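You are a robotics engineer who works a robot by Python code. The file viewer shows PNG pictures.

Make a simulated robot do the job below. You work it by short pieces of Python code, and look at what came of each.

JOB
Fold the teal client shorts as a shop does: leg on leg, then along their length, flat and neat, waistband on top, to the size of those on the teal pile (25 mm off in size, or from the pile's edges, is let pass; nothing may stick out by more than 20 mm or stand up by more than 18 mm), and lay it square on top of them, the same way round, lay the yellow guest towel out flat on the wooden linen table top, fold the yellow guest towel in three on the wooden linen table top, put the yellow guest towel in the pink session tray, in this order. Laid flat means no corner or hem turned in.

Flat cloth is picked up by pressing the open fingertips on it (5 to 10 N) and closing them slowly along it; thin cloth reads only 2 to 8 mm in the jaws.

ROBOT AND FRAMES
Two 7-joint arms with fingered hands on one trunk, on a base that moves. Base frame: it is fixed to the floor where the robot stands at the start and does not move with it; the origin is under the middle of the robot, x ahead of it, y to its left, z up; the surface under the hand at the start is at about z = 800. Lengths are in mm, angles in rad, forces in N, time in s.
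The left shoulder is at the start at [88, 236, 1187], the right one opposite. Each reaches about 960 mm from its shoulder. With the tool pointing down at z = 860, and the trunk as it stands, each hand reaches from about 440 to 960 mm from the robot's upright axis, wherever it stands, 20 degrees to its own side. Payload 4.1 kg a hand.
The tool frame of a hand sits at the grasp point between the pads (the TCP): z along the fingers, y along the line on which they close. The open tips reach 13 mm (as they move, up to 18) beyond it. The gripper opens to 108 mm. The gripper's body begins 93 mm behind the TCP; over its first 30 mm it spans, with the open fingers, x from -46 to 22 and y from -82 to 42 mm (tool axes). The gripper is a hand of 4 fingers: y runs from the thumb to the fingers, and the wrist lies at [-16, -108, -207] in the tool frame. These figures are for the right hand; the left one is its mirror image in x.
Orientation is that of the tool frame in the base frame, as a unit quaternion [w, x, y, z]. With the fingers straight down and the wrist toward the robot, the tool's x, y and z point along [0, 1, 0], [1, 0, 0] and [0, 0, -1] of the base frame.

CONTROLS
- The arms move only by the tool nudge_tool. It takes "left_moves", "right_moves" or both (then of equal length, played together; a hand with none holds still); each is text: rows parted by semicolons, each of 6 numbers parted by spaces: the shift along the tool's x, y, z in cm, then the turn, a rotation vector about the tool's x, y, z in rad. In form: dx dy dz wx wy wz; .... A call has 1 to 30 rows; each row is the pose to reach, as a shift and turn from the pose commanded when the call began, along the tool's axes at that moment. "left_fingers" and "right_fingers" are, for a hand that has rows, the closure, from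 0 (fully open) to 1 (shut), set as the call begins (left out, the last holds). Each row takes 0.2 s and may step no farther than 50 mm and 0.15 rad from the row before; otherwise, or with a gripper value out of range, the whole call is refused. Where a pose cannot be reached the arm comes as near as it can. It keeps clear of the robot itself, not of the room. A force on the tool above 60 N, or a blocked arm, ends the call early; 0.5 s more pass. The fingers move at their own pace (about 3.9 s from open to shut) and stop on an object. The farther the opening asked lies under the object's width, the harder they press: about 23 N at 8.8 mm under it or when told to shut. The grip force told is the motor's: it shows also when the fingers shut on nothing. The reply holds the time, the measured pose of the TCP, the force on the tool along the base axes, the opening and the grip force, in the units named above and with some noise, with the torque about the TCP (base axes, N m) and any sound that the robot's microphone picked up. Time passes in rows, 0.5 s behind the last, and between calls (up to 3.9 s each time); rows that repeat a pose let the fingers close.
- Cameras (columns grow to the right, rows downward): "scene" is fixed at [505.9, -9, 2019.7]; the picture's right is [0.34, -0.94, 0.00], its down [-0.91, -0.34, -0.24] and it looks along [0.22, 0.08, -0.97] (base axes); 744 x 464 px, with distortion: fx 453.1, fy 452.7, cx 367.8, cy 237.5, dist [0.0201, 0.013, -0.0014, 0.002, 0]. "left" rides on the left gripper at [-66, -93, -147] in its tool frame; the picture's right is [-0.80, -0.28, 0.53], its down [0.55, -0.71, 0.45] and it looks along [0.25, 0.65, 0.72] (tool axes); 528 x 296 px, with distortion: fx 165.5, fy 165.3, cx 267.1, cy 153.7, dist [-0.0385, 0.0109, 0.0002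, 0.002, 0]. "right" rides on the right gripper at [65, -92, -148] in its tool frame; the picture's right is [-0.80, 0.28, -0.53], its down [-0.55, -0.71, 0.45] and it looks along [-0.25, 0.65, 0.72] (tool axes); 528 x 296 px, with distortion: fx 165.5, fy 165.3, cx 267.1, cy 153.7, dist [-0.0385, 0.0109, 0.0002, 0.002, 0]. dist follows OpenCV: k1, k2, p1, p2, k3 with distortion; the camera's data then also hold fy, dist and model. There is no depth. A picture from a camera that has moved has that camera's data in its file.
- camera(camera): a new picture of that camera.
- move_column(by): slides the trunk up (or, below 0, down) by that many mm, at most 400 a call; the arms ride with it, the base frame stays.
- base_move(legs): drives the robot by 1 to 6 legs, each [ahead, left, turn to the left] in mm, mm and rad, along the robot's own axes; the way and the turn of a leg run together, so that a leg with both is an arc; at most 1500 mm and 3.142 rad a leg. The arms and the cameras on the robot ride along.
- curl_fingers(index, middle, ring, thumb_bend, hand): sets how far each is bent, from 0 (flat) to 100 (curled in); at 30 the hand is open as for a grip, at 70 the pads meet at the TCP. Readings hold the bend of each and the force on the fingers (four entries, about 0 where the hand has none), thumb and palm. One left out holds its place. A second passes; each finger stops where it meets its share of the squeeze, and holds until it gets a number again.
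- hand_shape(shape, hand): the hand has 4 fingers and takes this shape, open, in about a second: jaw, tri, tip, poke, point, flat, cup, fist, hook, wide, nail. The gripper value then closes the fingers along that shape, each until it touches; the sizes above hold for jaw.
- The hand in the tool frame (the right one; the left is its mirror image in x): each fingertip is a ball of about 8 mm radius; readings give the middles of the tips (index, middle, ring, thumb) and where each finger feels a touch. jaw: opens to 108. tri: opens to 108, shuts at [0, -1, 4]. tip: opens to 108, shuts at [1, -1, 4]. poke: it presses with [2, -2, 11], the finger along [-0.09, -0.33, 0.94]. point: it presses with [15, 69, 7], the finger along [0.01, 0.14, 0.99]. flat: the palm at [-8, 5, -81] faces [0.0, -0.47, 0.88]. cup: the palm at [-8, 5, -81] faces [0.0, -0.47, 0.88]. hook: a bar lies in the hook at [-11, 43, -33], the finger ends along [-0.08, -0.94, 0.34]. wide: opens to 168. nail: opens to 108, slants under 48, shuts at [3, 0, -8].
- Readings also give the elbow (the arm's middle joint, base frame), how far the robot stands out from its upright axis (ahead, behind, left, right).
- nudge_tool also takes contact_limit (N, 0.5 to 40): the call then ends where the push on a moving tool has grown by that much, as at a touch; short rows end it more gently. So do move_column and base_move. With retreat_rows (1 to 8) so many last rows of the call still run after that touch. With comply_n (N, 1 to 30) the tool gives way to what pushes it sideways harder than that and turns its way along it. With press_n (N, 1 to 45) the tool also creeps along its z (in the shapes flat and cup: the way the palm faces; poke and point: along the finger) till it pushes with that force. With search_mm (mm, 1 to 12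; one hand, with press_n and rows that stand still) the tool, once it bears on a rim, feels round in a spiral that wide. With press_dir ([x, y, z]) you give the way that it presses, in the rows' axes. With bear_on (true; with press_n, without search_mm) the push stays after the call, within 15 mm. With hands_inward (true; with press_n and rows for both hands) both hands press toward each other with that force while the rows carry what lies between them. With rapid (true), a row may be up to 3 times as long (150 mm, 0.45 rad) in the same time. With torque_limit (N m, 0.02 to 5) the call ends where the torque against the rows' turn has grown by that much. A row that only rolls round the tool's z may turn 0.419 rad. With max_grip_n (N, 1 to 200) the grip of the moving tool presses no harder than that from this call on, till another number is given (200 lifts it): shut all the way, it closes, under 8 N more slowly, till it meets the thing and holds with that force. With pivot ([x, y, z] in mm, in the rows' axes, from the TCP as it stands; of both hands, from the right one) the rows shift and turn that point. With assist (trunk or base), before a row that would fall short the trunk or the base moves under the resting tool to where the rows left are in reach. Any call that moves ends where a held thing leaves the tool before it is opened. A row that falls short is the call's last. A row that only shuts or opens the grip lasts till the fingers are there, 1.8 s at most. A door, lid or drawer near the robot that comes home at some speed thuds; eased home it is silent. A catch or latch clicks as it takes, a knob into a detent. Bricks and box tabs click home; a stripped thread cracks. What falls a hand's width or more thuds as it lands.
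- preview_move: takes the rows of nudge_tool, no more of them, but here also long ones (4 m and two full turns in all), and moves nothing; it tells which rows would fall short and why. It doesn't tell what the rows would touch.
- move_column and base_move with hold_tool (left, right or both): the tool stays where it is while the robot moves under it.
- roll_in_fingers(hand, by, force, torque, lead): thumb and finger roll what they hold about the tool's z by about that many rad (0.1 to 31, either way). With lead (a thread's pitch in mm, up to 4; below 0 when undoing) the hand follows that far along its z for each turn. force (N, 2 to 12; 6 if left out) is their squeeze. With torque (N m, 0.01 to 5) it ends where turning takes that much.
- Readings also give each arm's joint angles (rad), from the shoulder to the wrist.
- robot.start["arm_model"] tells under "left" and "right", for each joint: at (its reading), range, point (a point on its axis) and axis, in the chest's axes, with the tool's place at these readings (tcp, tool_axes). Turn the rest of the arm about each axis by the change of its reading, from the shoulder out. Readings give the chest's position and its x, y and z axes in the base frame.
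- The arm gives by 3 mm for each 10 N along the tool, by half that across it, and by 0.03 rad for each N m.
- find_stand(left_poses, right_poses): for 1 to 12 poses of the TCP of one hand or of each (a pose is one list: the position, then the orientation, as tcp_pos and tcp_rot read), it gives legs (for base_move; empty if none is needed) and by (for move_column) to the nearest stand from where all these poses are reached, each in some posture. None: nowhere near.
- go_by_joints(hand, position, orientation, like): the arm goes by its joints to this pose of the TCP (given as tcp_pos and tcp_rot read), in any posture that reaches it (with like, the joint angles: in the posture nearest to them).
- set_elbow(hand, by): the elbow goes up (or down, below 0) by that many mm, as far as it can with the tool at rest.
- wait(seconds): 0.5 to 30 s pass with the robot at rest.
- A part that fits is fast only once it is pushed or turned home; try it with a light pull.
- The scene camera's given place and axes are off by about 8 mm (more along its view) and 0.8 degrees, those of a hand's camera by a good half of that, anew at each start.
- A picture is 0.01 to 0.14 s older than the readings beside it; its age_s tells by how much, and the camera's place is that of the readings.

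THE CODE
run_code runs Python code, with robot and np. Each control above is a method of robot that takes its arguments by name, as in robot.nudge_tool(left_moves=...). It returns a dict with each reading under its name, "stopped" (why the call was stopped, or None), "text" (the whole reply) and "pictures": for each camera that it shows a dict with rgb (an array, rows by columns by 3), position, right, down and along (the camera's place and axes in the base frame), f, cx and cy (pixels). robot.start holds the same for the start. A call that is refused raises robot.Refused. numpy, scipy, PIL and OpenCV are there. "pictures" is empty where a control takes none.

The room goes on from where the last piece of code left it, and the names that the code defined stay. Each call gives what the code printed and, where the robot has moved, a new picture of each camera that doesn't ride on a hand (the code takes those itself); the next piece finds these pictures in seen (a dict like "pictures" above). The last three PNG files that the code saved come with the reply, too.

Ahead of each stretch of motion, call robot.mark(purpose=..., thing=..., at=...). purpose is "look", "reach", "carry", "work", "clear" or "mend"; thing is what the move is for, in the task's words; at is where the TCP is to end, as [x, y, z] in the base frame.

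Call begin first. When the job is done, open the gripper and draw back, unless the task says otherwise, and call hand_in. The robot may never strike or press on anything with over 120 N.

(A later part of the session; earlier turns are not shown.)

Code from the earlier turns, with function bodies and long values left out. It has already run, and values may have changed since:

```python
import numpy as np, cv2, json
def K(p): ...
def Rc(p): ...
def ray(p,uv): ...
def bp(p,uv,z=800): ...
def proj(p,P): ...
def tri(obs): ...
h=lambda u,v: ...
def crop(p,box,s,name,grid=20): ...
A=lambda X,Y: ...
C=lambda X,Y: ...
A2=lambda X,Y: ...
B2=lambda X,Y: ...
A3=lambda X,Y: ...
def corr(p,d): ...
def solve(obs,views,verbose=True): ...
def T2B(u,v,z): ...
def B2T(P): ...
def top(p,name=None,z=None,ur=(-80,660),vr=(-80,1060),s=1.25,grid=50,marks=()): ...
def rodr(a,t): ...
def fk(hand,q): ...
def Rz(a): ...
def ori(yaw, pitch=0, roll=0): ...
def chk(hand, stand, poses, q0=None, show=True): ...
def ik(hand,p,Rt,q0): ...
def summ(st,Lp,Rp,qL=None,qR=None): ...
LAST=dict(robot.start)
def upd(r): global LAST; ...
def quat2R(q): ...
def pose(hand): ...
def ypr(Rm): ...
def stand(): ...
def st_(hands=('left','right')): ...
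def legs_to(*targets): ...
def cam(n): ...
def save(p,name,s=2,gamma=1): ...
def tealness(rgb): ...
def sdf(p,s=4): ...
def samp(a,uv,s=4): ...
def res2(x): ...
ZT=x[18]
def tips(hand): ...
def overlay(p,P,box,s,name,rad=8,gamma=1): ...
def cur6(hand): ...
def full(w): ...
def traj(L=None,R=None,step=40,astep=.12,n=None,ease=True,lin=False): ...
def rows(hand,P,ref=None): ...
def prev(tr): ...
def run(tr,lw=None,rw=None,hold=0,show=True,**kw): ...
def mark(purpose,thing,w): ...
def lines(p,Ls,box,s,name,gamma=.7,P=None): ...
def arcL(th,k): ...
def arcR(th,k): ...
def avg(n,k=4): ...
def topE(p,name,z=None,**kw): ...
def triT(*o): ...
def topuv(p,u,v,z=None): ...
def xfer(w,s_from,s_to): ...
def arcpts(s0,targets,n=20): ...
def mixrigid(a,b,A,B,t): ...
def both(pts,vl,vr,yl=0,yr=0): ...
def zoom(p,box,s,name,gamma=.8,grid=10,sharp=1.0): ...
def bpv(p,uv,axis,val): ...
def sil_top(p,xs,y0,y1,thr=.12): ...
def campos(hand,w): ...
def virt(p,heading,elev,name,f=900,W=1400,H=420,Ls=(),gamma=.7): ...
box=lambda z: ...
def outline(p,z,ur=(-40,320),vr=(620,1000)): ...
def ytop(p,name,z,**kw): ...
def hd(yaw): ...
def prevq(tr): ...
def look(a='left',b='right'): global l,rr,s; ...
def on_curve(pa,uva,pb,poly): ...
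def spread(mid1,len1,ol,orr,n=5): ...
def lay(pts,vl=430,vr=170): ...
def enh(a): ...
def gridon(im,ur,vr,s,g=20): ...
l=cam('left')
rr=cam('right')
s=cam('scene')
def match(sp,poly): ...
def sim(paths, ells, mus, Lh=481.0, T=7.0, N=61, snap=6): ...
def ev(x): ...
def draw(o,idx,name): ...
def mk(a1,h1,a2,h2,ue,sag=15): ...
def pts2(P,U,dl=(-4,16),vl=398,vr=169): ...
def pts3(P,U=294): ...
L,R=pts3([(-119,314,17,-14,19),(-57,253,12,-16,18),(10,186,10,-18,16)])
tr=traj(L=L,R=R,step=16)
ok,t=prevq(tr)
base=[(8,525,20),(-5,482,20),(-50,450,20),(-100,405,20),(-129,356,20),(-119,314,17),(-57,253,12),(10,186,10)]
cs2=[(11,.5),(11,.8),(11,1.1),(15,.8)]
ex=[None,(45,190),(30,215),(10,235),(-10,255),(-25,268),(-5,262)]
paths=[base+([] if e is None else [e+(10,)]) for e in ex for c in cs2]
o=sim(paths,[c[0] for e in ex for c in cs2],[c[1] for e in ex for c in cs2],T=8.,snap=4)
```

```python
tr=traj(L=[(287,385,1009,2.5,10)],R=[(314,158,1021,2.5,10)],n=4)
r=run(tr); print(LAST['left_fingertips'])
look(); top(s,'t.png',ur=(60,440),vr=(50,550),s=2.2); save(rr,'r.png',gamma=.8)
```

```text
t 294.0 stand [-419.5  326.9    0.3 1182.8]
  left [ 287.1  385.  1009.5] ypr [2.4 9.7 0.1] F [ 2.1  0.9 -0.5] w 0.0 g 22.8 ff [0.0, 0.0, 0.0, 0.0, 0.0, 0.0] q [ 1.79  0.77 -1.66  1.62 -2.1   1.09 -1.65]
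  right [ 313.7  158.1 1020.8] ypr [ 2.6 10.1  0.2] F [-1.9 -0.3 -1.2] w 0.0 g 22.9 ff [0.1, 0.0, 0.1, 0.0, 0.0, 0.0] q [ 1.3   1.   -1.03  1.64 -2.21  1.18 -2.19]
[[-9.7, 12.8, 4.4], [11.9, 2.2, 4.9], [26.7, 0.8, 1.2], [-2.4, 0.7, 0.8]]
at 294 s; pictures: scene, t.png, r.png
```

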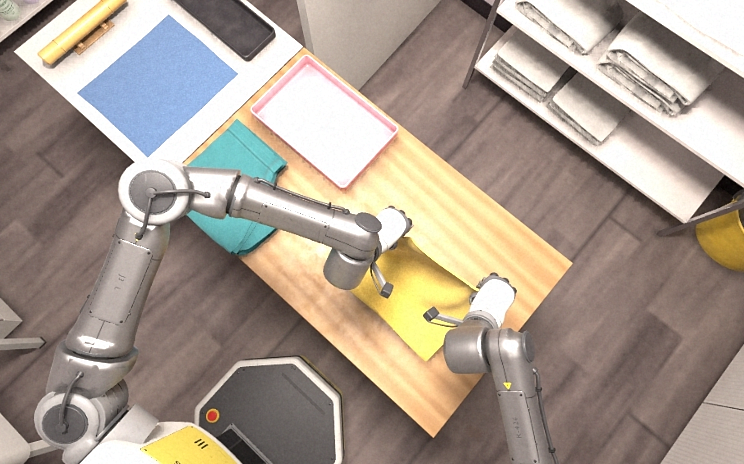

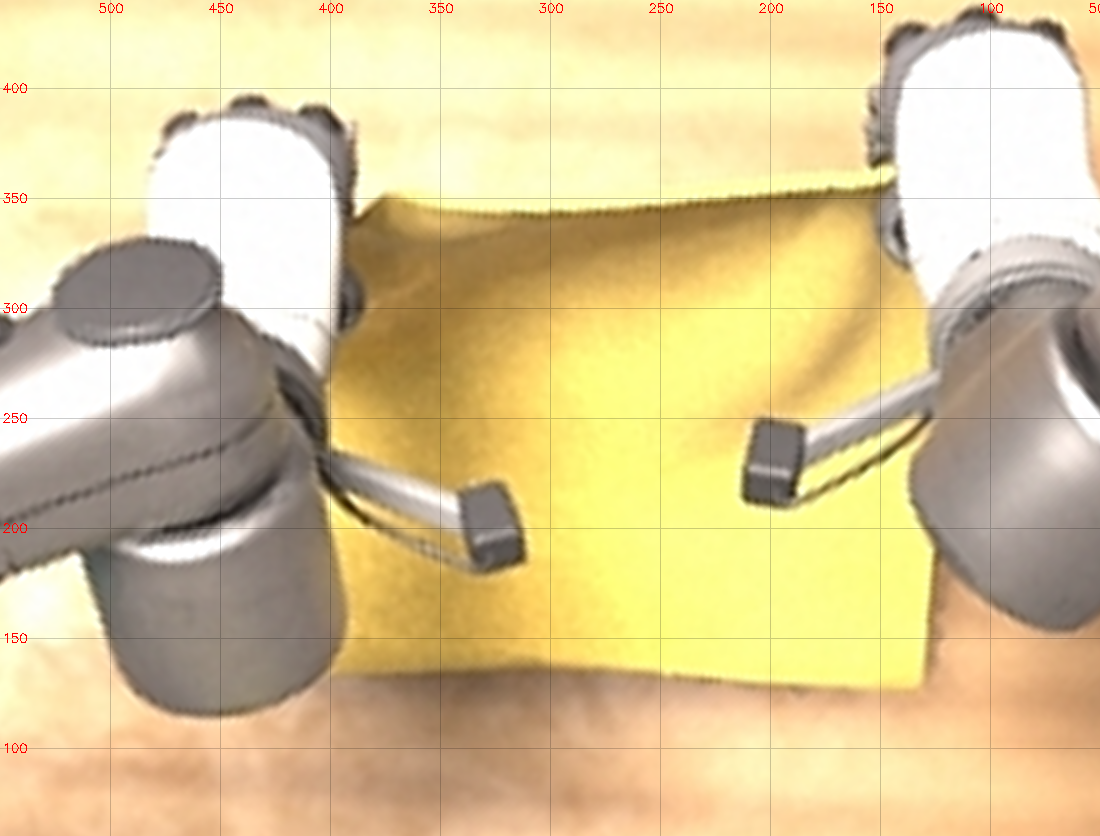

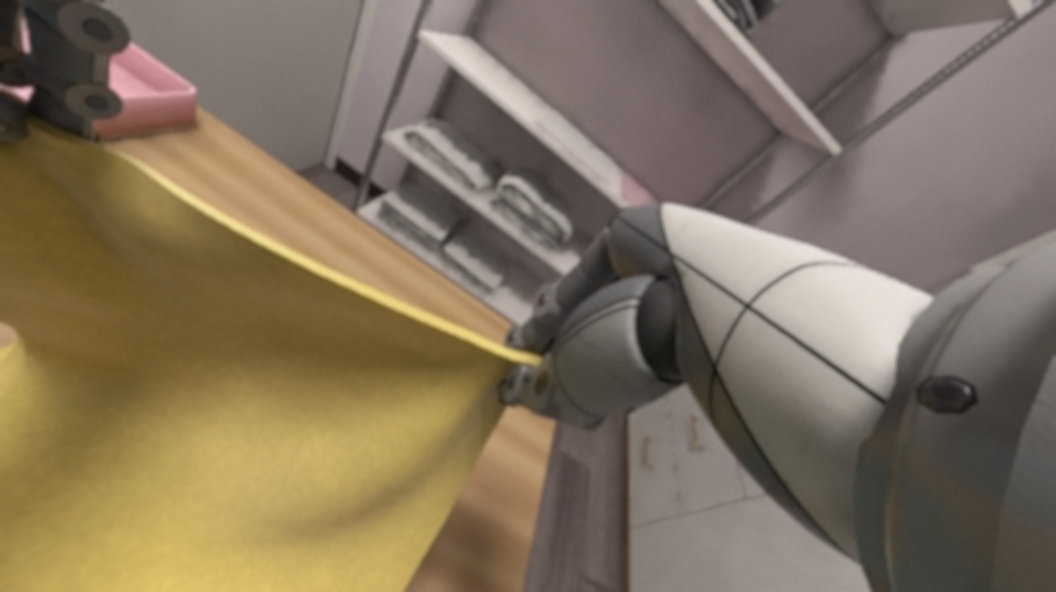

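```python
R=[(313,153,985,2,12),(292,150,945,1,17),(233,149,890,0,24),(178,149,839,0,28)]
L=[(292,381,988,2,12),(274,378,949,1,17),(211,377,891,0,24),(152,377,839,0,28)]
tr=traj(L=L,R=R,step=16); ok,t=prevq(tr); print(ok,t,len(tr['left']))
if ok:
    r=run(tr); print(LAST['left_fingertips'])
    look(); save(l,'l.png',gamma=.8); save(rr,'r.png',gamma=.8)
    top(s,'t.png',ur=(60,440),vr=(50,550),s=2.2)
```

```text
False right hand would fall short: row 17, 18, 19, 20 (row 17: joint 3, 5 at its end (1 is at the shoulder); short by 13.0 mm and 0.017 rad; another posture of the arm reaches the last pose; with assist the robot looks for a place from which the rows are in reach) 20
at 294 s; pictures: scene
```

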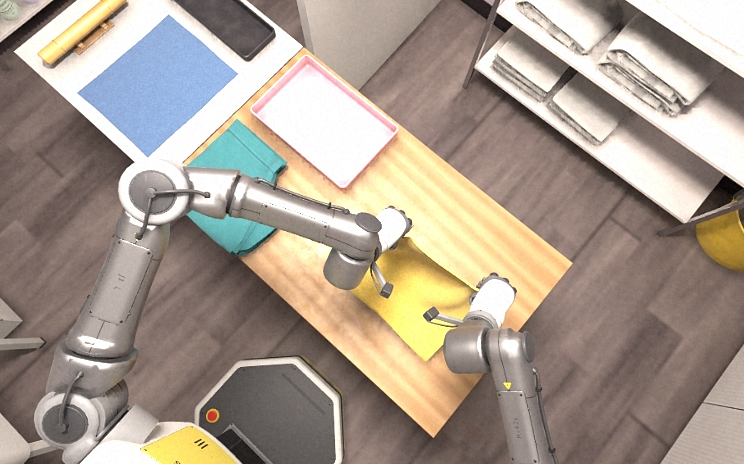

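```python
for yw,p,rl in [(0,28,0),(0,22,0),(0,18,0),(6,28,0),(6,24,0),(10,28,0),(0,28,8),(6,26,6)]:
    R=[(313,153,985,2,12),(292,150,945,2+(yw-2)*.3,12+(p-12)*.3,rl*.3),(233,149,890,2+(yw-2)*.7,12+(p-12)*.75,rl*.7),(178,149,839,yw,p,rl),(164,149,835,yw,p,rl),(140,149,834,yw,p-8,rl)]
    L=[(292,381,988,2,12),(274,378,949,1,17),(211,377,891,0,24),(152,377,839,0,28),(138,377,835,0,28),(122,377,834,0,20)]
    tr=traj(L=L,R=R,step=16); ok,t=prevq(tr); print(yw,p,rl,ok,'' if ok else t[:170])
```

```text
0 28 0 False right hand would fall short: row 16, 17, 18, 19, 20 (row 16: joint 3, 5 at its end (1 is at the shoulder); short by 16.0 mm and 0.017 rad; another posture of the arm reac
0 22 0 True 
0 18 0 True 
6 28 0 False right hand would fall short: row 14, 15, 16, 17, 18, 19, 20, 21, 22, 23 (row 14: joint 5 at its end (1 is at the shoulder); short by 5.0 mm and 0.017 rad; another posture
6 24 0 False right hand would fall short: row 16, 17, 18, 19, 20, 21 (row 16: joint 5 at its end (1 is at the shoulder); short by 11.0 mm and 0.017 rad; another posture of the arm rea
10 28 0 True 
0 28 8 False right hand would fall short: row 14, 15, 16, 17, 18, 19, 20, 21, 22, 23 (row 14: joint 5 at its end (1 is at the shoulder); short by 9.0 mm and 0.017 rad; another posture
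6 26 6 True
at 294 s; pictures: scene
```

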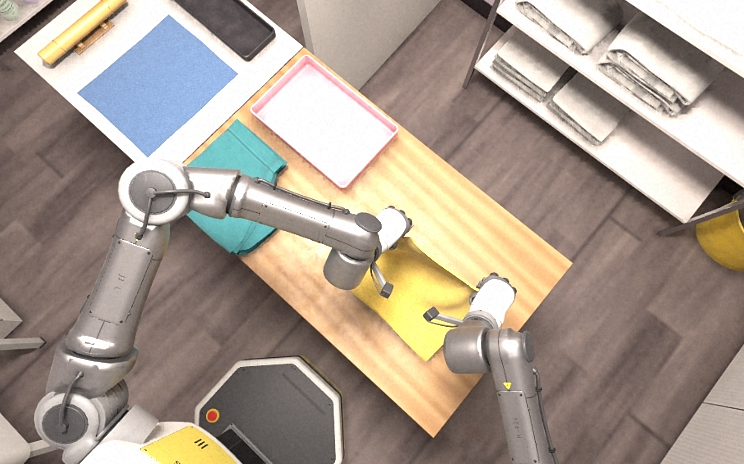

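```python
R=[(313,153,985,2,11),(292,150,945,1,14),(233,149,890,0,18),(178,149,839,0,20)]
L=[(292,381,988,2,11),(274,378,949,1,14),(211,377,891,0,18),(152,377,839,0,20)]
tr=traj(L=L,R=R,step=16); ok,t=prevq(tr); print(ok,t,len(tr['left']))
if ok:
    r=run(tr); print(LAST['left_fingertips'])
    look(); save(l,'l.png',gamma=.8); save(rr,'r.png',gamma=.8)
    top(s,'t.png',ur=(60,440),vr=(50,550),s=2.2)
```

```text
True every row is in reach 20
t 299.7 stand [-419.6  326.7    0.2 1183.7]
  left [152.1 375.8 838.4] ypr [ 0.1 19.8 -0.3] F [ 2.6  1.9 -0.9] w 0.0 g 22.7 ff [0.1, 0.1, 0.0, 0.1, 0.1, 0.1] q [ 1.51  0.6  -1.78  2.07 -2.76  1.5  -1.05]
  right [177.4 148.5 839.4] ypr [-0.3 19.9  0. ] F [-1.4 -0.9 -0.7] w 0.0 g 22.9 ff [0.0, 0.0, 0.0, 0.0, 0.1, 0.0] q [ 1.92  0.48 -2.51  2.12 -2.87  1.19 -0.36]
[[-9.5, 11.6, 4.3], [11.9, 2.2, 4.9], [26.7, 0.8, 1.2], [-2.4, 0.7, 0.8]]
at 300 s; pictures: scene, l.png, r.png, t.png
```

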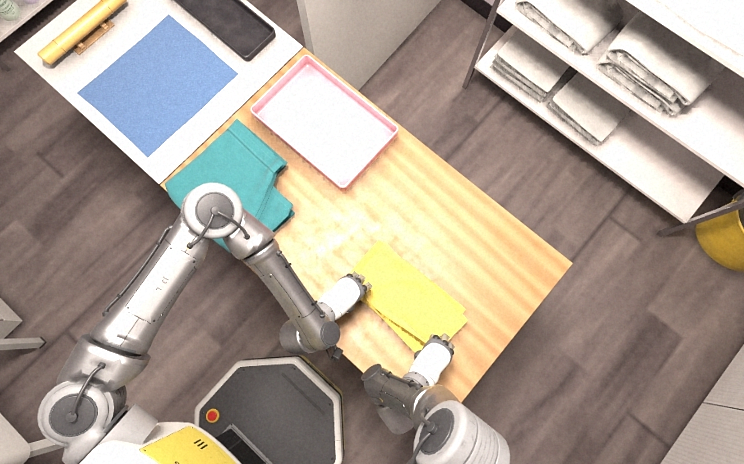

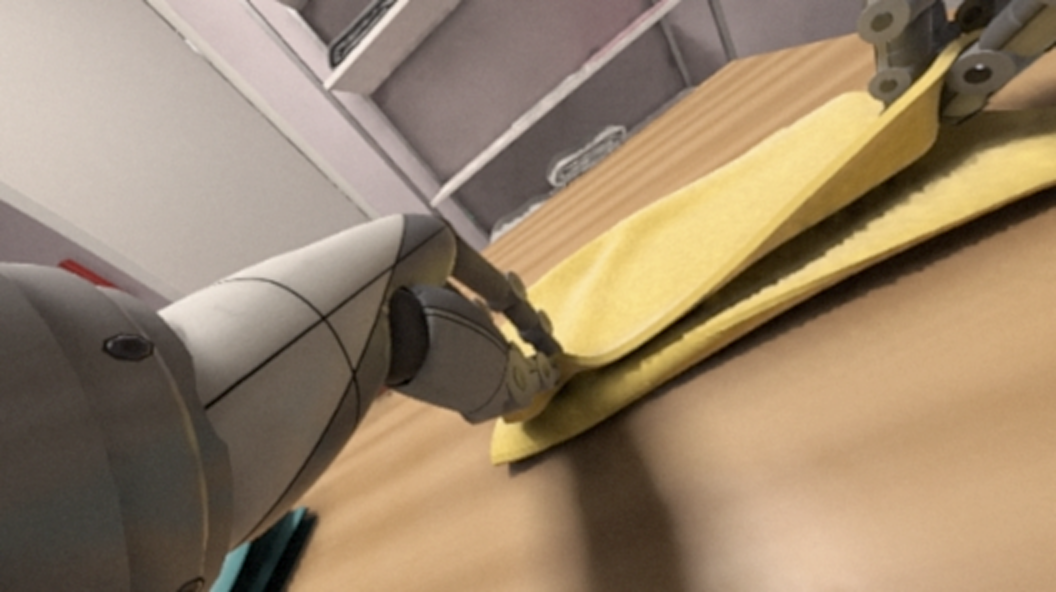

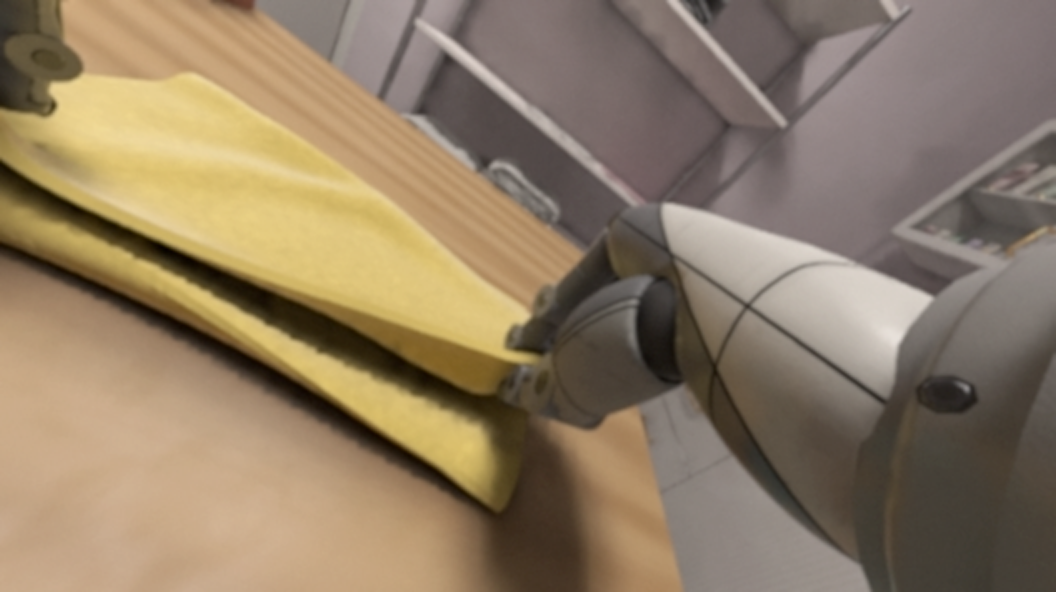

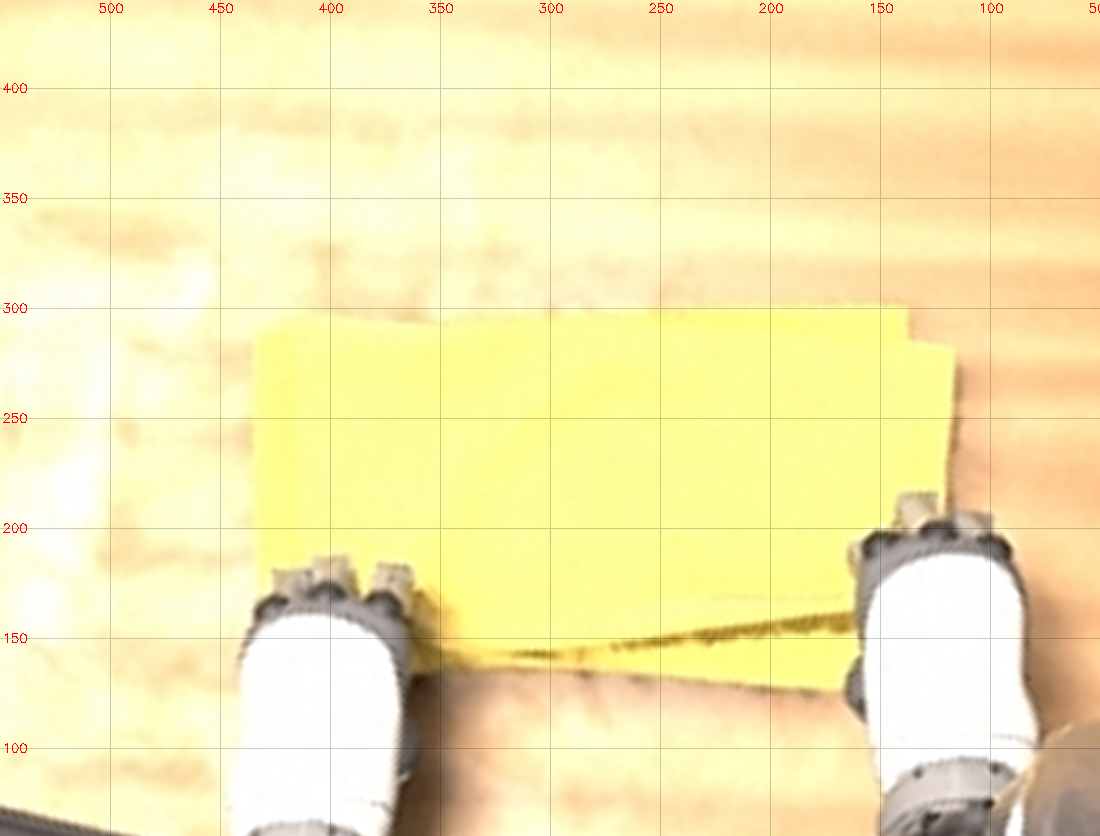

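```python
R=[(198,151,900,1,18),(228,156,1000,2,15),(203,159,1095,2.5,17),(168,160,1160,2.5,19)]
L=[(176,379,903,1,18),(209,384,1008,2,15),(186,387,1106,2.5,17),(152,388,1172,2.5,19)]
tr=traj(L=L,R=R,step=24); ok,t=prevq(tr); print(ok,t,len(tr['left']))
if ok:
    mark('mend','yellow guest towel',R[-1])
    r=run(tr); print(LAST['left_fingertips'])
    look(); save(l,'l.png',gamma=.8); save(rr,'r.png',gamma=.8)
    top(s,'t.png',ur=(60,440),vr=(50,550),s=2.2)
```

```text
True every row is in reach 19
t 304.0 stand [-419.5  326.9    0.3 1182.7]
  left [ 150.1  388.1 1172.4] ypr [ 2.6 19.1  0. ] F [2.  0.3 0.3] w 0.0 g 23.3 ff [0.0, 0.1, 0.0, 0.1, 0.0, 0.1] q [ 2.08  0.97 -1.5   2.08 -2.    1.42 -1.47]
  right [ 168.2  161.3 1160.2] ypr [ 2.7 19.2 -0. ] F [ 0.2 -1.1 -0.5] w 0.0 g 23.5 ff [0.0, 0.1, 0.0, 0.0, 0.0, 0.0] q [ 2.44  1.19 -2.14  2.14 -2.02  0.88 -1.53]
[[-9.2, 12.9, 4.0], [11.9, 2.2, 4.9], [26.7, 0.8, 1.2], [-2.4, 0.7, 0.8]]
at 305 s; pictures: scene, l.png, r.png, t.png
```

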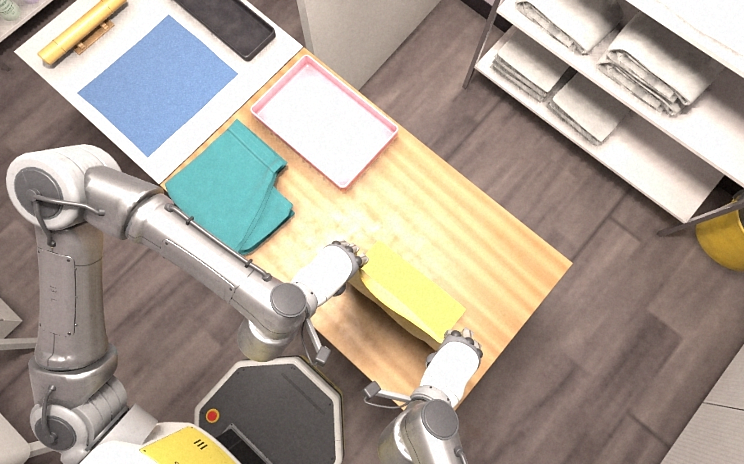

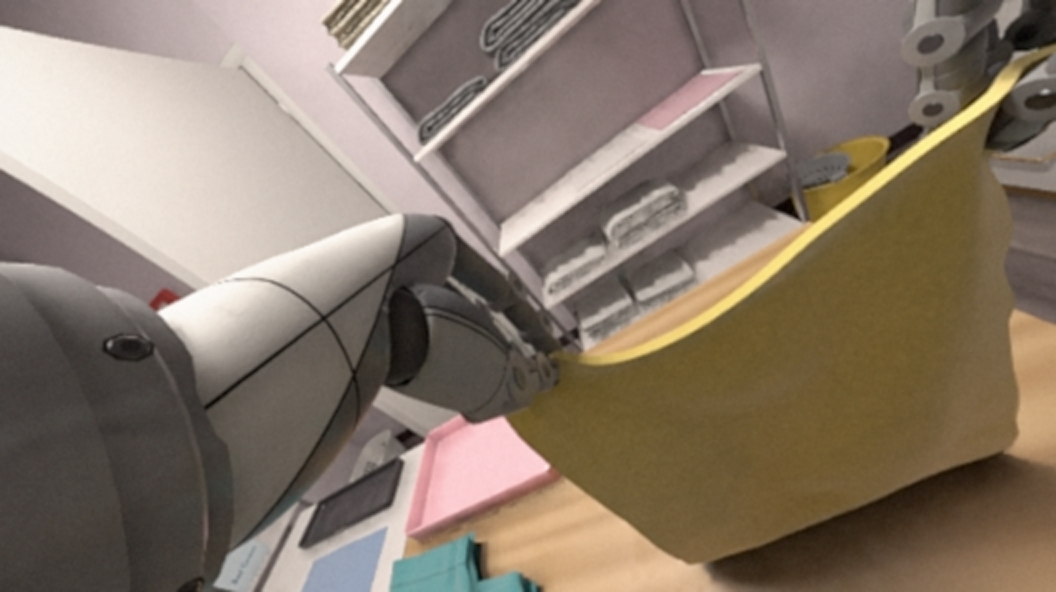

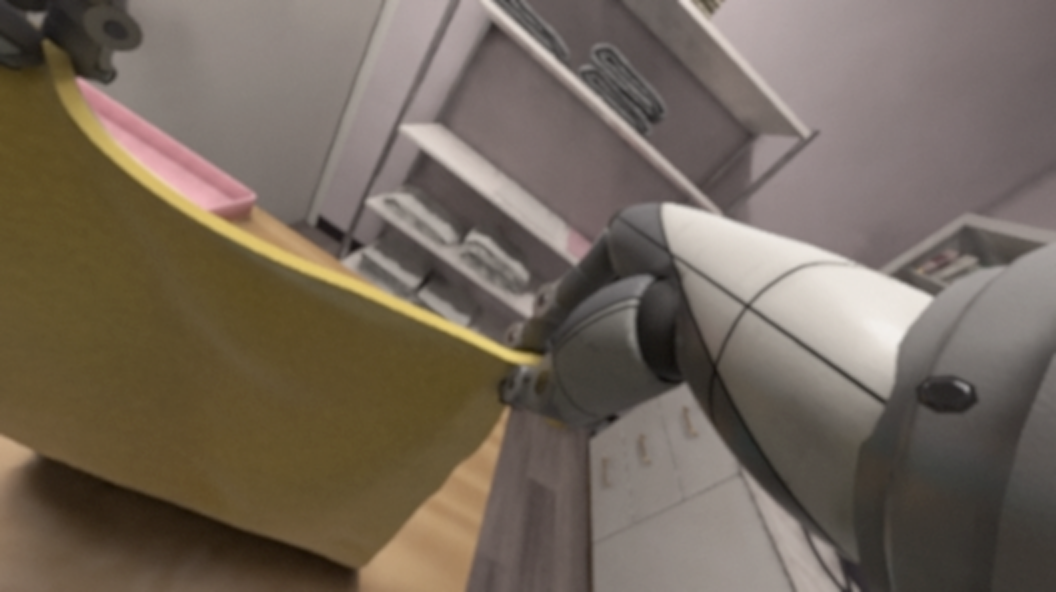

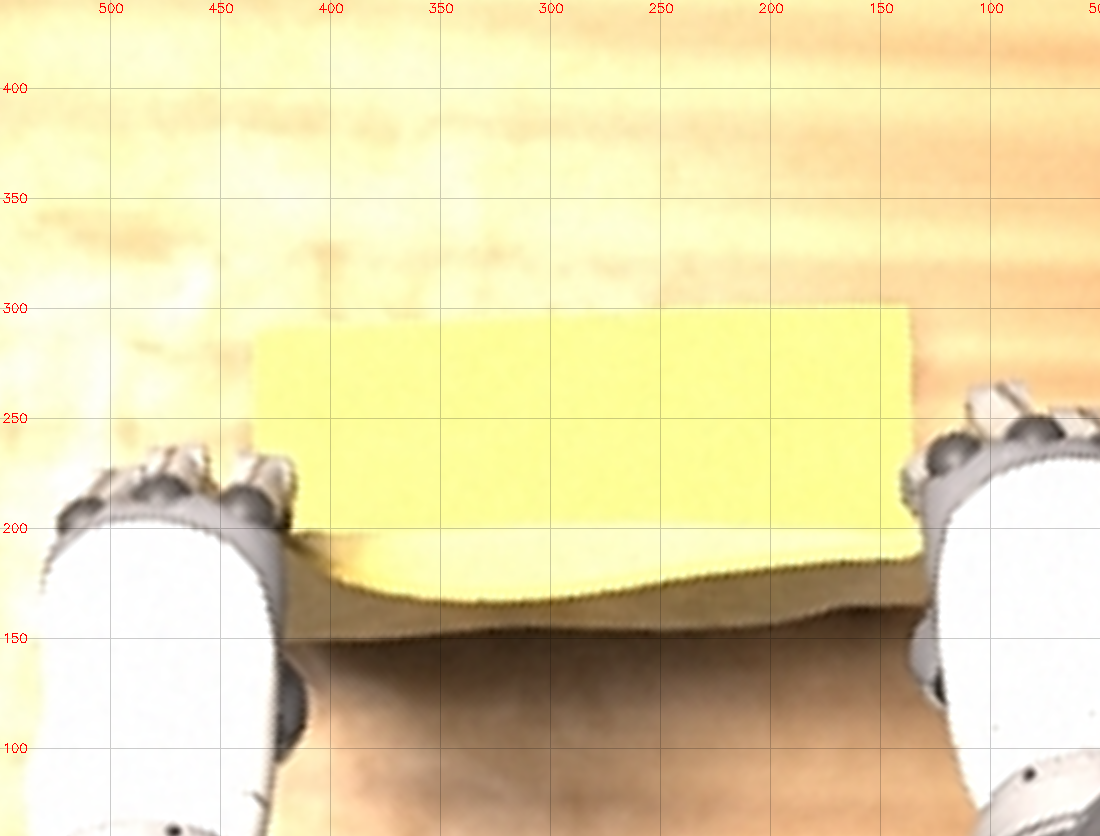

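```python
def pts3(P,U=294):
    L=[];R=[]
    for a,hh,p,du,dz in P:
        u=U+a; v=161+(u-165)*0.044
        R.append((u,v,807+hh,2.5,p)); L.append((u+du,v+232,807+hh+dz,2.5,p))
    return L,R
L,R=pts3([(-117,318,17,-16,10),(-56,258,12,-17,9),(11,191,10,-18,8)])
tr=traj(L=L,R=R,step=16); ok,t=prevq(tr); print(ok,t,len(tr['left']))
if ok:
    mark('work','yellow guest towel',(160,160,835))
    r=run(tr); print(LAST['left_fingertips'])
    look(); save(l,'l.png',gamma=.8); save(rr,'r.png',gamma=.8)
    top(s,'t.png',ur=(60,440),vr=(50,550),s=2.2)
```

```text
True every row is in reach 18
t 308.7 stand [-419.5  326.9    0.3 1182.5]
  left [ 288.3  398.9 1006.4] ypr [ 2.3 10.2 -0.2] F [ 0.3 -1.  -0.8] w 0.0 g 22.7 ff [0.0, 0.1, 0.0, 0.0, 0.0, 0.0] q [ 1.76  0.81 -1.63  1.65 -2.13  1.09 -1.66]
  right [304.9 166.9 997.1] ypr [ 2.4  9.9 -0.2] F [-0.8 -0.1 -0.5] w 0.0 g 22.8 ff [0.1, 0.0, 0.0, 0.0, 0.0, 0.0] q [ 2.03  0.88 -2.18  1.64 -2.01  0.61 -1.63]
[[-9.2, 12.9, 4.0], [11.9, 2.2, 4.9], [26.7, 0.8, 1.2], [-2.4, 0.7, 0.8]]
at 309 s; pictures: scene, l.png, r.png, t.png
```

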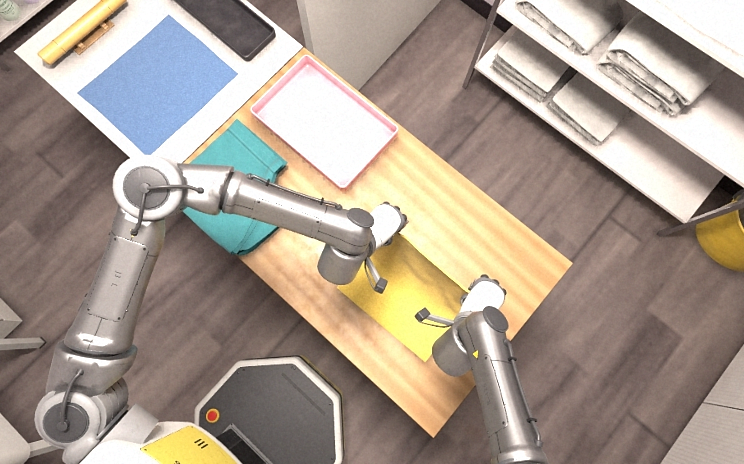

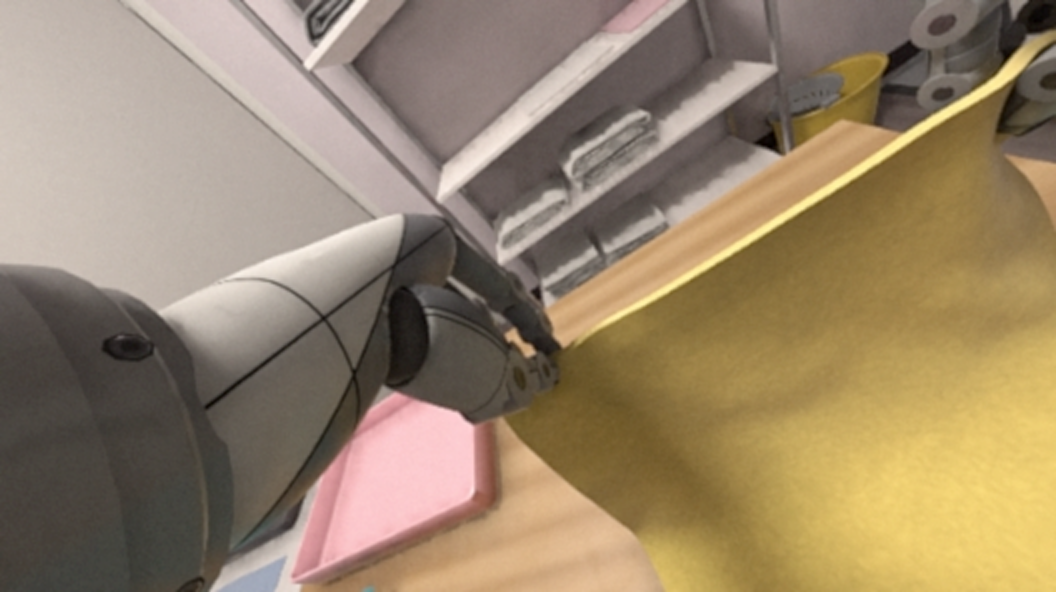

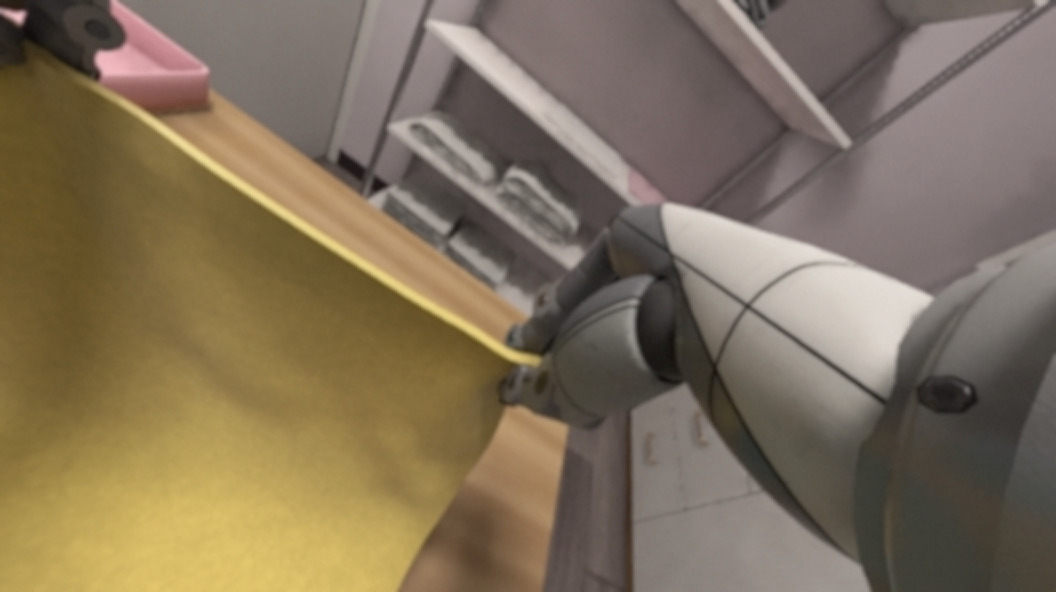

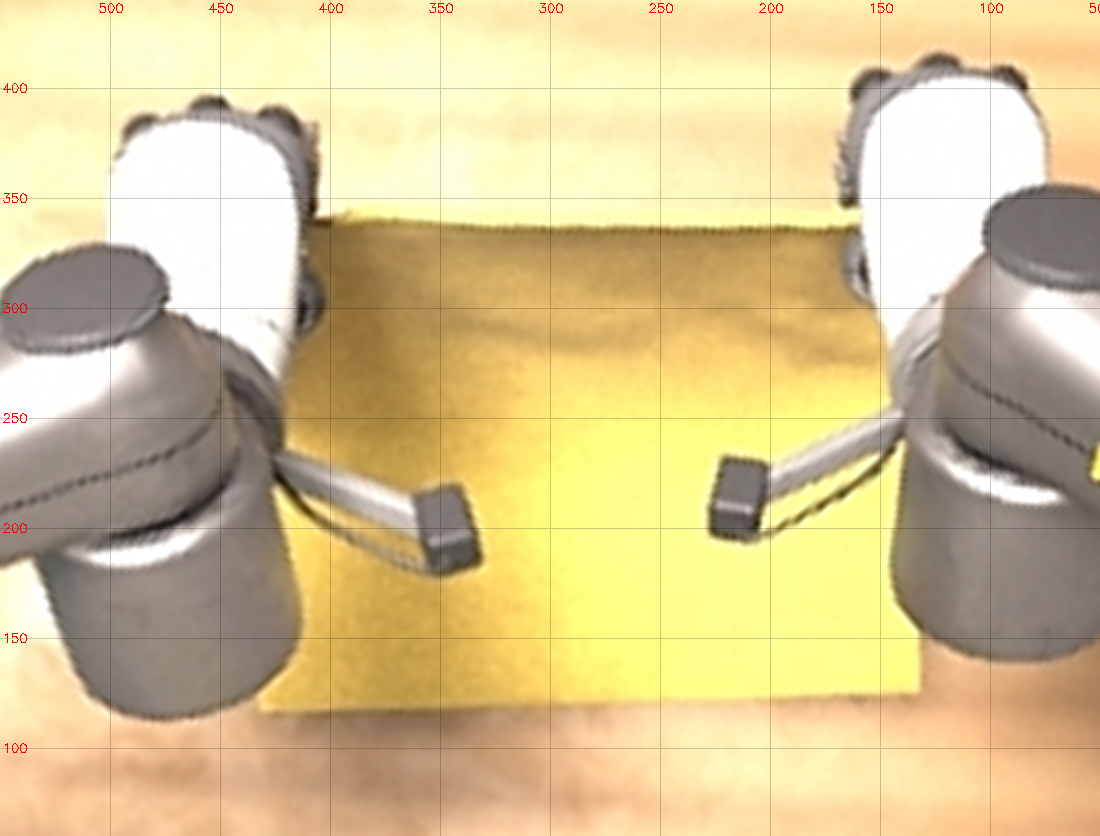

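```python
tr=traj(L=[(293,399.5,1040,2.5,10)],R=[(311,167.5,1032,2.5,10)],n=5)
r=run(tr); print(LAST['left_fingertips'])
look(); top(s,'t.png',ur=(60,440),vr=(50,550),s=2.2)
```

```text
t 310.7 stand [-419.5  326.9    0.3 1182.4]
  left [ 292.6  399.9 1039.7] ypr [2.7 9.8 0.2] F [ 1.8  1.4 -1.4] w 0.0 g 22.9 ff [0.1, 0.1, 0.0, 0.0, 0.1, 0.0] q [ 1.8   0.82 -1.61  1.61 -2.06  1.11 -1.73]
  right [ 311.4  167.1 1032.4] ypr [ 2.4  9.9 -0.2] F [-0.8  0.4 -2.3] w 0.0 g 23.0 ff [0.0, 0.0, 0.0, 0.1, 0.1, 0.0] q [ 2.08  0.9  -2.18  1.61 -1.88  0.6  -1.77]
[[-9.2, 12.9, 4.0], [11.9, 2.2, 4.9], [26.7, 0.8, 1.2], [-2.4, 0.7, 0.8]]
at 312 s; pictures: scene, t.png
```

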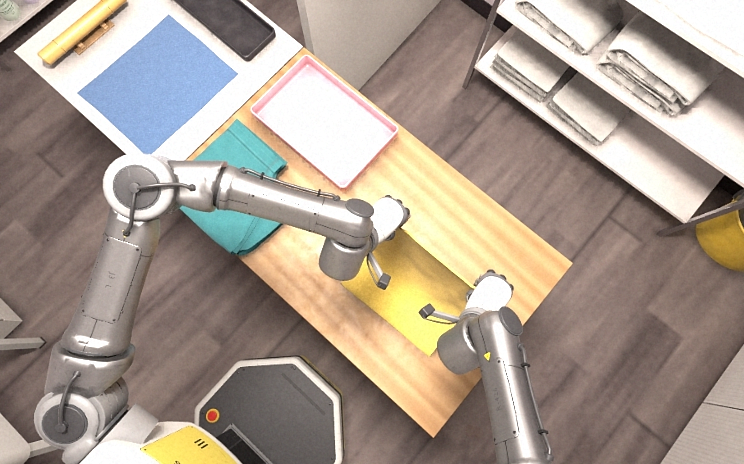

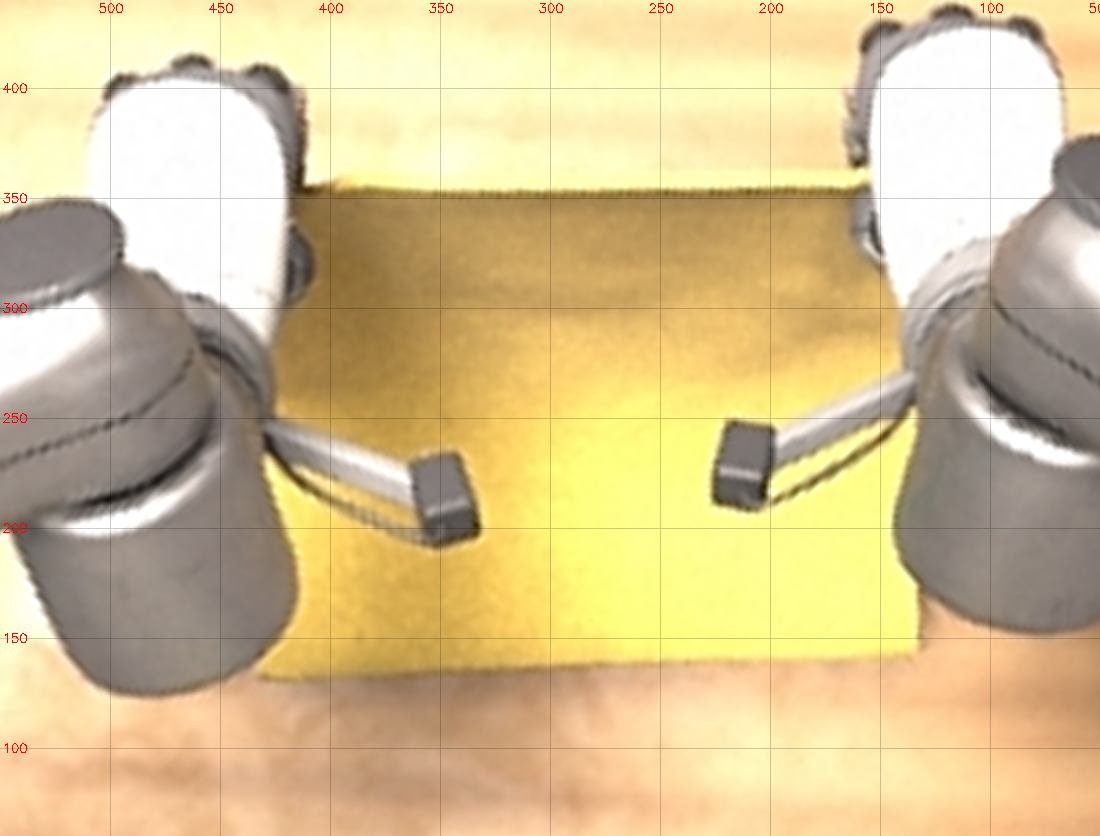

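```python
R=[(319,167,985,2.5,11),(302,166,945,2.5,14),(244,164,890,2.5,18),(188,162,838,2.5,20)]
L=[(300,399,992,2.5,11),(282,398,951,2.5,14),(219,396,893,2.5,18),(156,393,838,2.5,20)]
tr=traj(L=L,R=R,step=16); ok,t=prevq(tr); print(ok,t,len(tr['left']))
if ok:
    r=run(tr); print(LAST['left_fingertips'])
    look(); save(l,'l.png',gamma=.8); save(rr,'r.png',gamma=.8)
    top(s,'t.png',z=ZT+8,ur=(60,440),vr=(50,550),s=2.2)
```

```text
False right hand would fall short: row 20, 21 (row 20: joint 5 at its end (1 is at the shoulder); short by 6.0 mm and 0.017 rad; another posture of the arm reaches the last pose; with assist the robot looks for a place from which the rows are in reach) 21
at 312 s; pictures: scene
```

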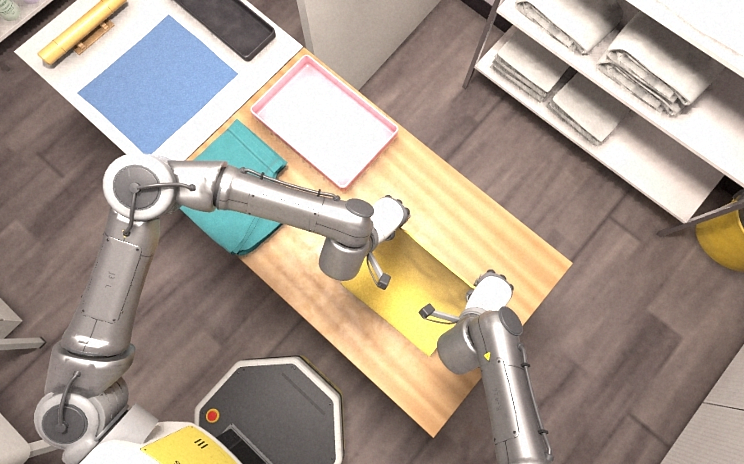

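```python
for p in (17,15,13):
    R=[(319,167,985,2.5,10),(302,166,945,2.5,12),(244,164,890,2.5,p-2),(188,162,838,2.5,p)]
    tr=traj(L=L,R=R,step=16); ok,t=prevq(tr); print(p,ok,t,len(tr['left']))
    if ok: break
if ok:
    r=run(tr); print(LAST['left_fingertips'])
    look(); save(l,'l.png',gamma=.8); save(rr,'r.png',gamma=.8)
    top(s,'t.png',z=ZT+8,ur=(60,440),vr=(50,550),s=2.2)
```

```text
17 True every row is in reach 21
t 316.7 stand [-419.5  326.9    0.3 1182.8]
  left [156.5 392.8 837.3] ypr [ 2.2 19.9 -0. ] F [1.3 0.  0.7] w 0.0 g 22.7 ff [0.0, 0.0, 0.0, 0.0, 0.1, 0.0] q [ 1.48  0.64 -1.76  2.07 -2.77  1.52 -1.08]
  right [187.3 162.6 837.5] ypr [ 2.6 17.   0.1] F [ 0.  -0.4  2.2] w 0.0 g 23.1 ff [0.0, 0.0, 0.0, 0.0, 0.0, 0.0] q [ 1.62  0.87 -2.01  2.09 -2.83  1.14 -1.02]
[[-9.0, 11.9, 3.2], [11.9, 2.2, 4.9], [26.7, 0.8, 1.2], [-2.4, 0.7, 0.8]]
at 317 s; pictures: scene, l.png, r.png, t.png
```

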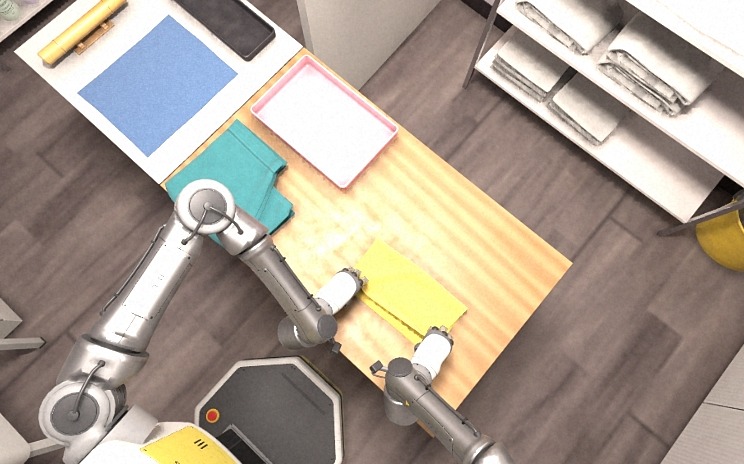

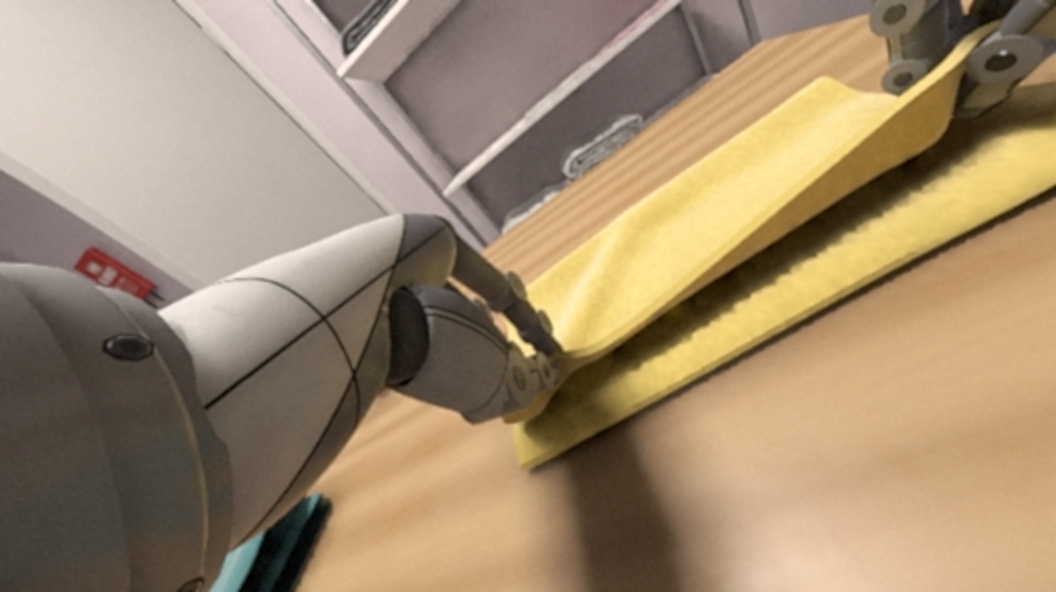

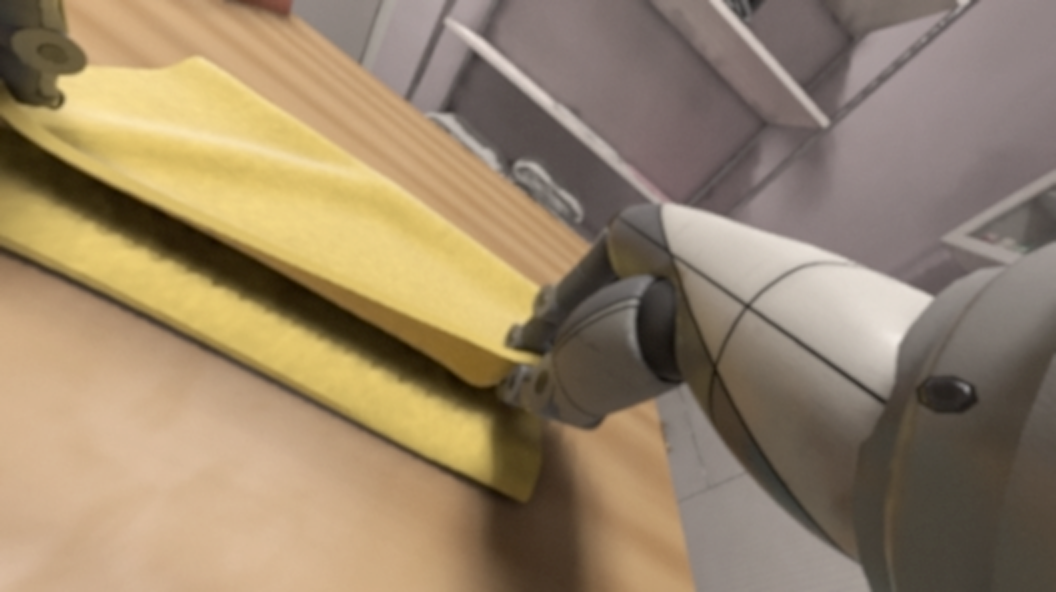

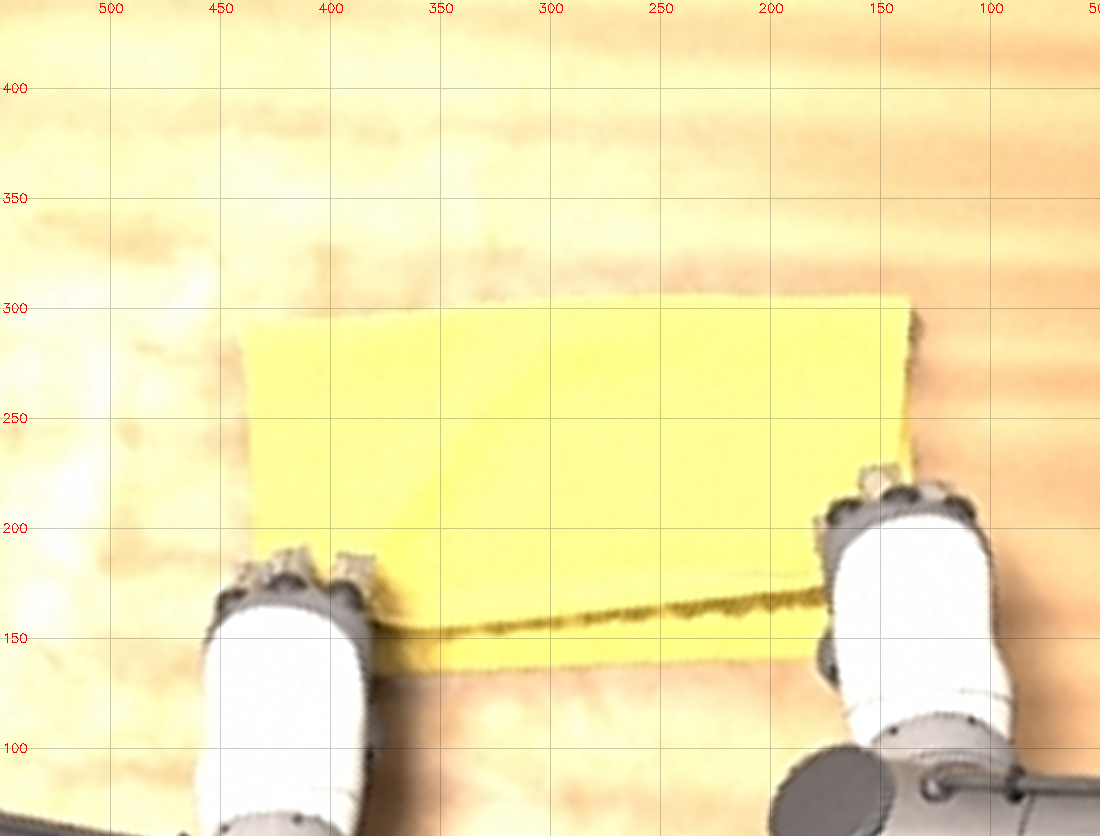

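```python
tr=traj(L=[(152,391,836,2.5,19)],R=[(176,160,836,2.5,16)],n=3,ease=False); ok,t=prevq(tr); print(ok,t)
r=run(tr)
mark('clear','yellow guest towel',(160,185,880))
L=[(149,391,837,2.5,17),(132,391,838,2.5,14),(128,389,856,2.5,10),(140,385,885,2.5,6)]
R=[(171,160,837,2.5,15),(146,160,838,2.5,12),(140,165,856,2.5,9),(150,178,885,2.5,6)]
P={'left':[],'right':[]}
for k,W in (('left',L),('right',R)):
    c=cur6(k); W=[np.array(full(x)) for x in W]
    P[k]=[c+(W[0]-c)*f for f in (.2,.4,.6,.8,1.)]+[W[0]+(W[1]-W[0])*f for f in (.3,.65,1.)]+[W[1]+(W[2]-W[1])*f for f in (.4,1.)]+[W[2]+(W[3]-W[2])*f for f in (.6,1.)]
tr={k:np.array(v) for k,v in P.items()}; ok,t=prevq(tr); print(ok,t)
if ok:
    r=run(tr,lw=52,rw=52)
    look(); save(l,'l.png',gamma=.8); save(rr,'r.png',gamma=.8)
    top(s,'t.png',z=ZT+8,ur=(60,440),vr=(50,550),s=2.2)
```

```text
True every row is in reach
t 317.9 stand [-419.5  326.9    0.3 1182.8]
  left [152.  390.9 836.2] ypr [ 2.7 19.2 -0. ] F [ 2.2  3.  -1.1] w 0.0 g 23.3 ff [0.0, 0.0, 0.1, 0.0, 0.1, 0.0] q [ 1.48  0.63 -1.75  2.07 -2.75  1.52 -1.08]
  right [176.6 160.3 836.2] ypr [ 2.5 16.   0.1] F [ 0.2  0.2 -0.8] w 0.0 g 23.6 ff [0.0, 0.0, 0.0, 0.1, 0.1, 0.0] q [ 1.62  0.88 -2.02  2.11 -2.82  1.15 -1.02]
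True every row is in reach
t 321.2 stand [-419.6  326.8    0.3 1183.7]
  left [139.7 384.6 884.8] ypr [2.4 6.  0.1] F [-0.1  2.1 -1.1] w 52.1 g 0.0 ff [0.0, 0.0, 0.1, 0.1, 0.1, 0.0] q [ 1.6   0.72 -1.66  2.04 -2.38  1.35 -1.25]
  right [148.9 178.1 885. ] ypr [ 2.5  5.9 -0.3] F [ 0.3 -1.1  0.7] w 51.8 g 0.0 ff [0.1, 0.0, 0.1, 0.0, 0.1, 0.0] q [ 1.81  0.9  -2.04  2.12 -2.46  1.   -1.15]
at 321 s; pictures: scene, l.png, r.png, t.png
```

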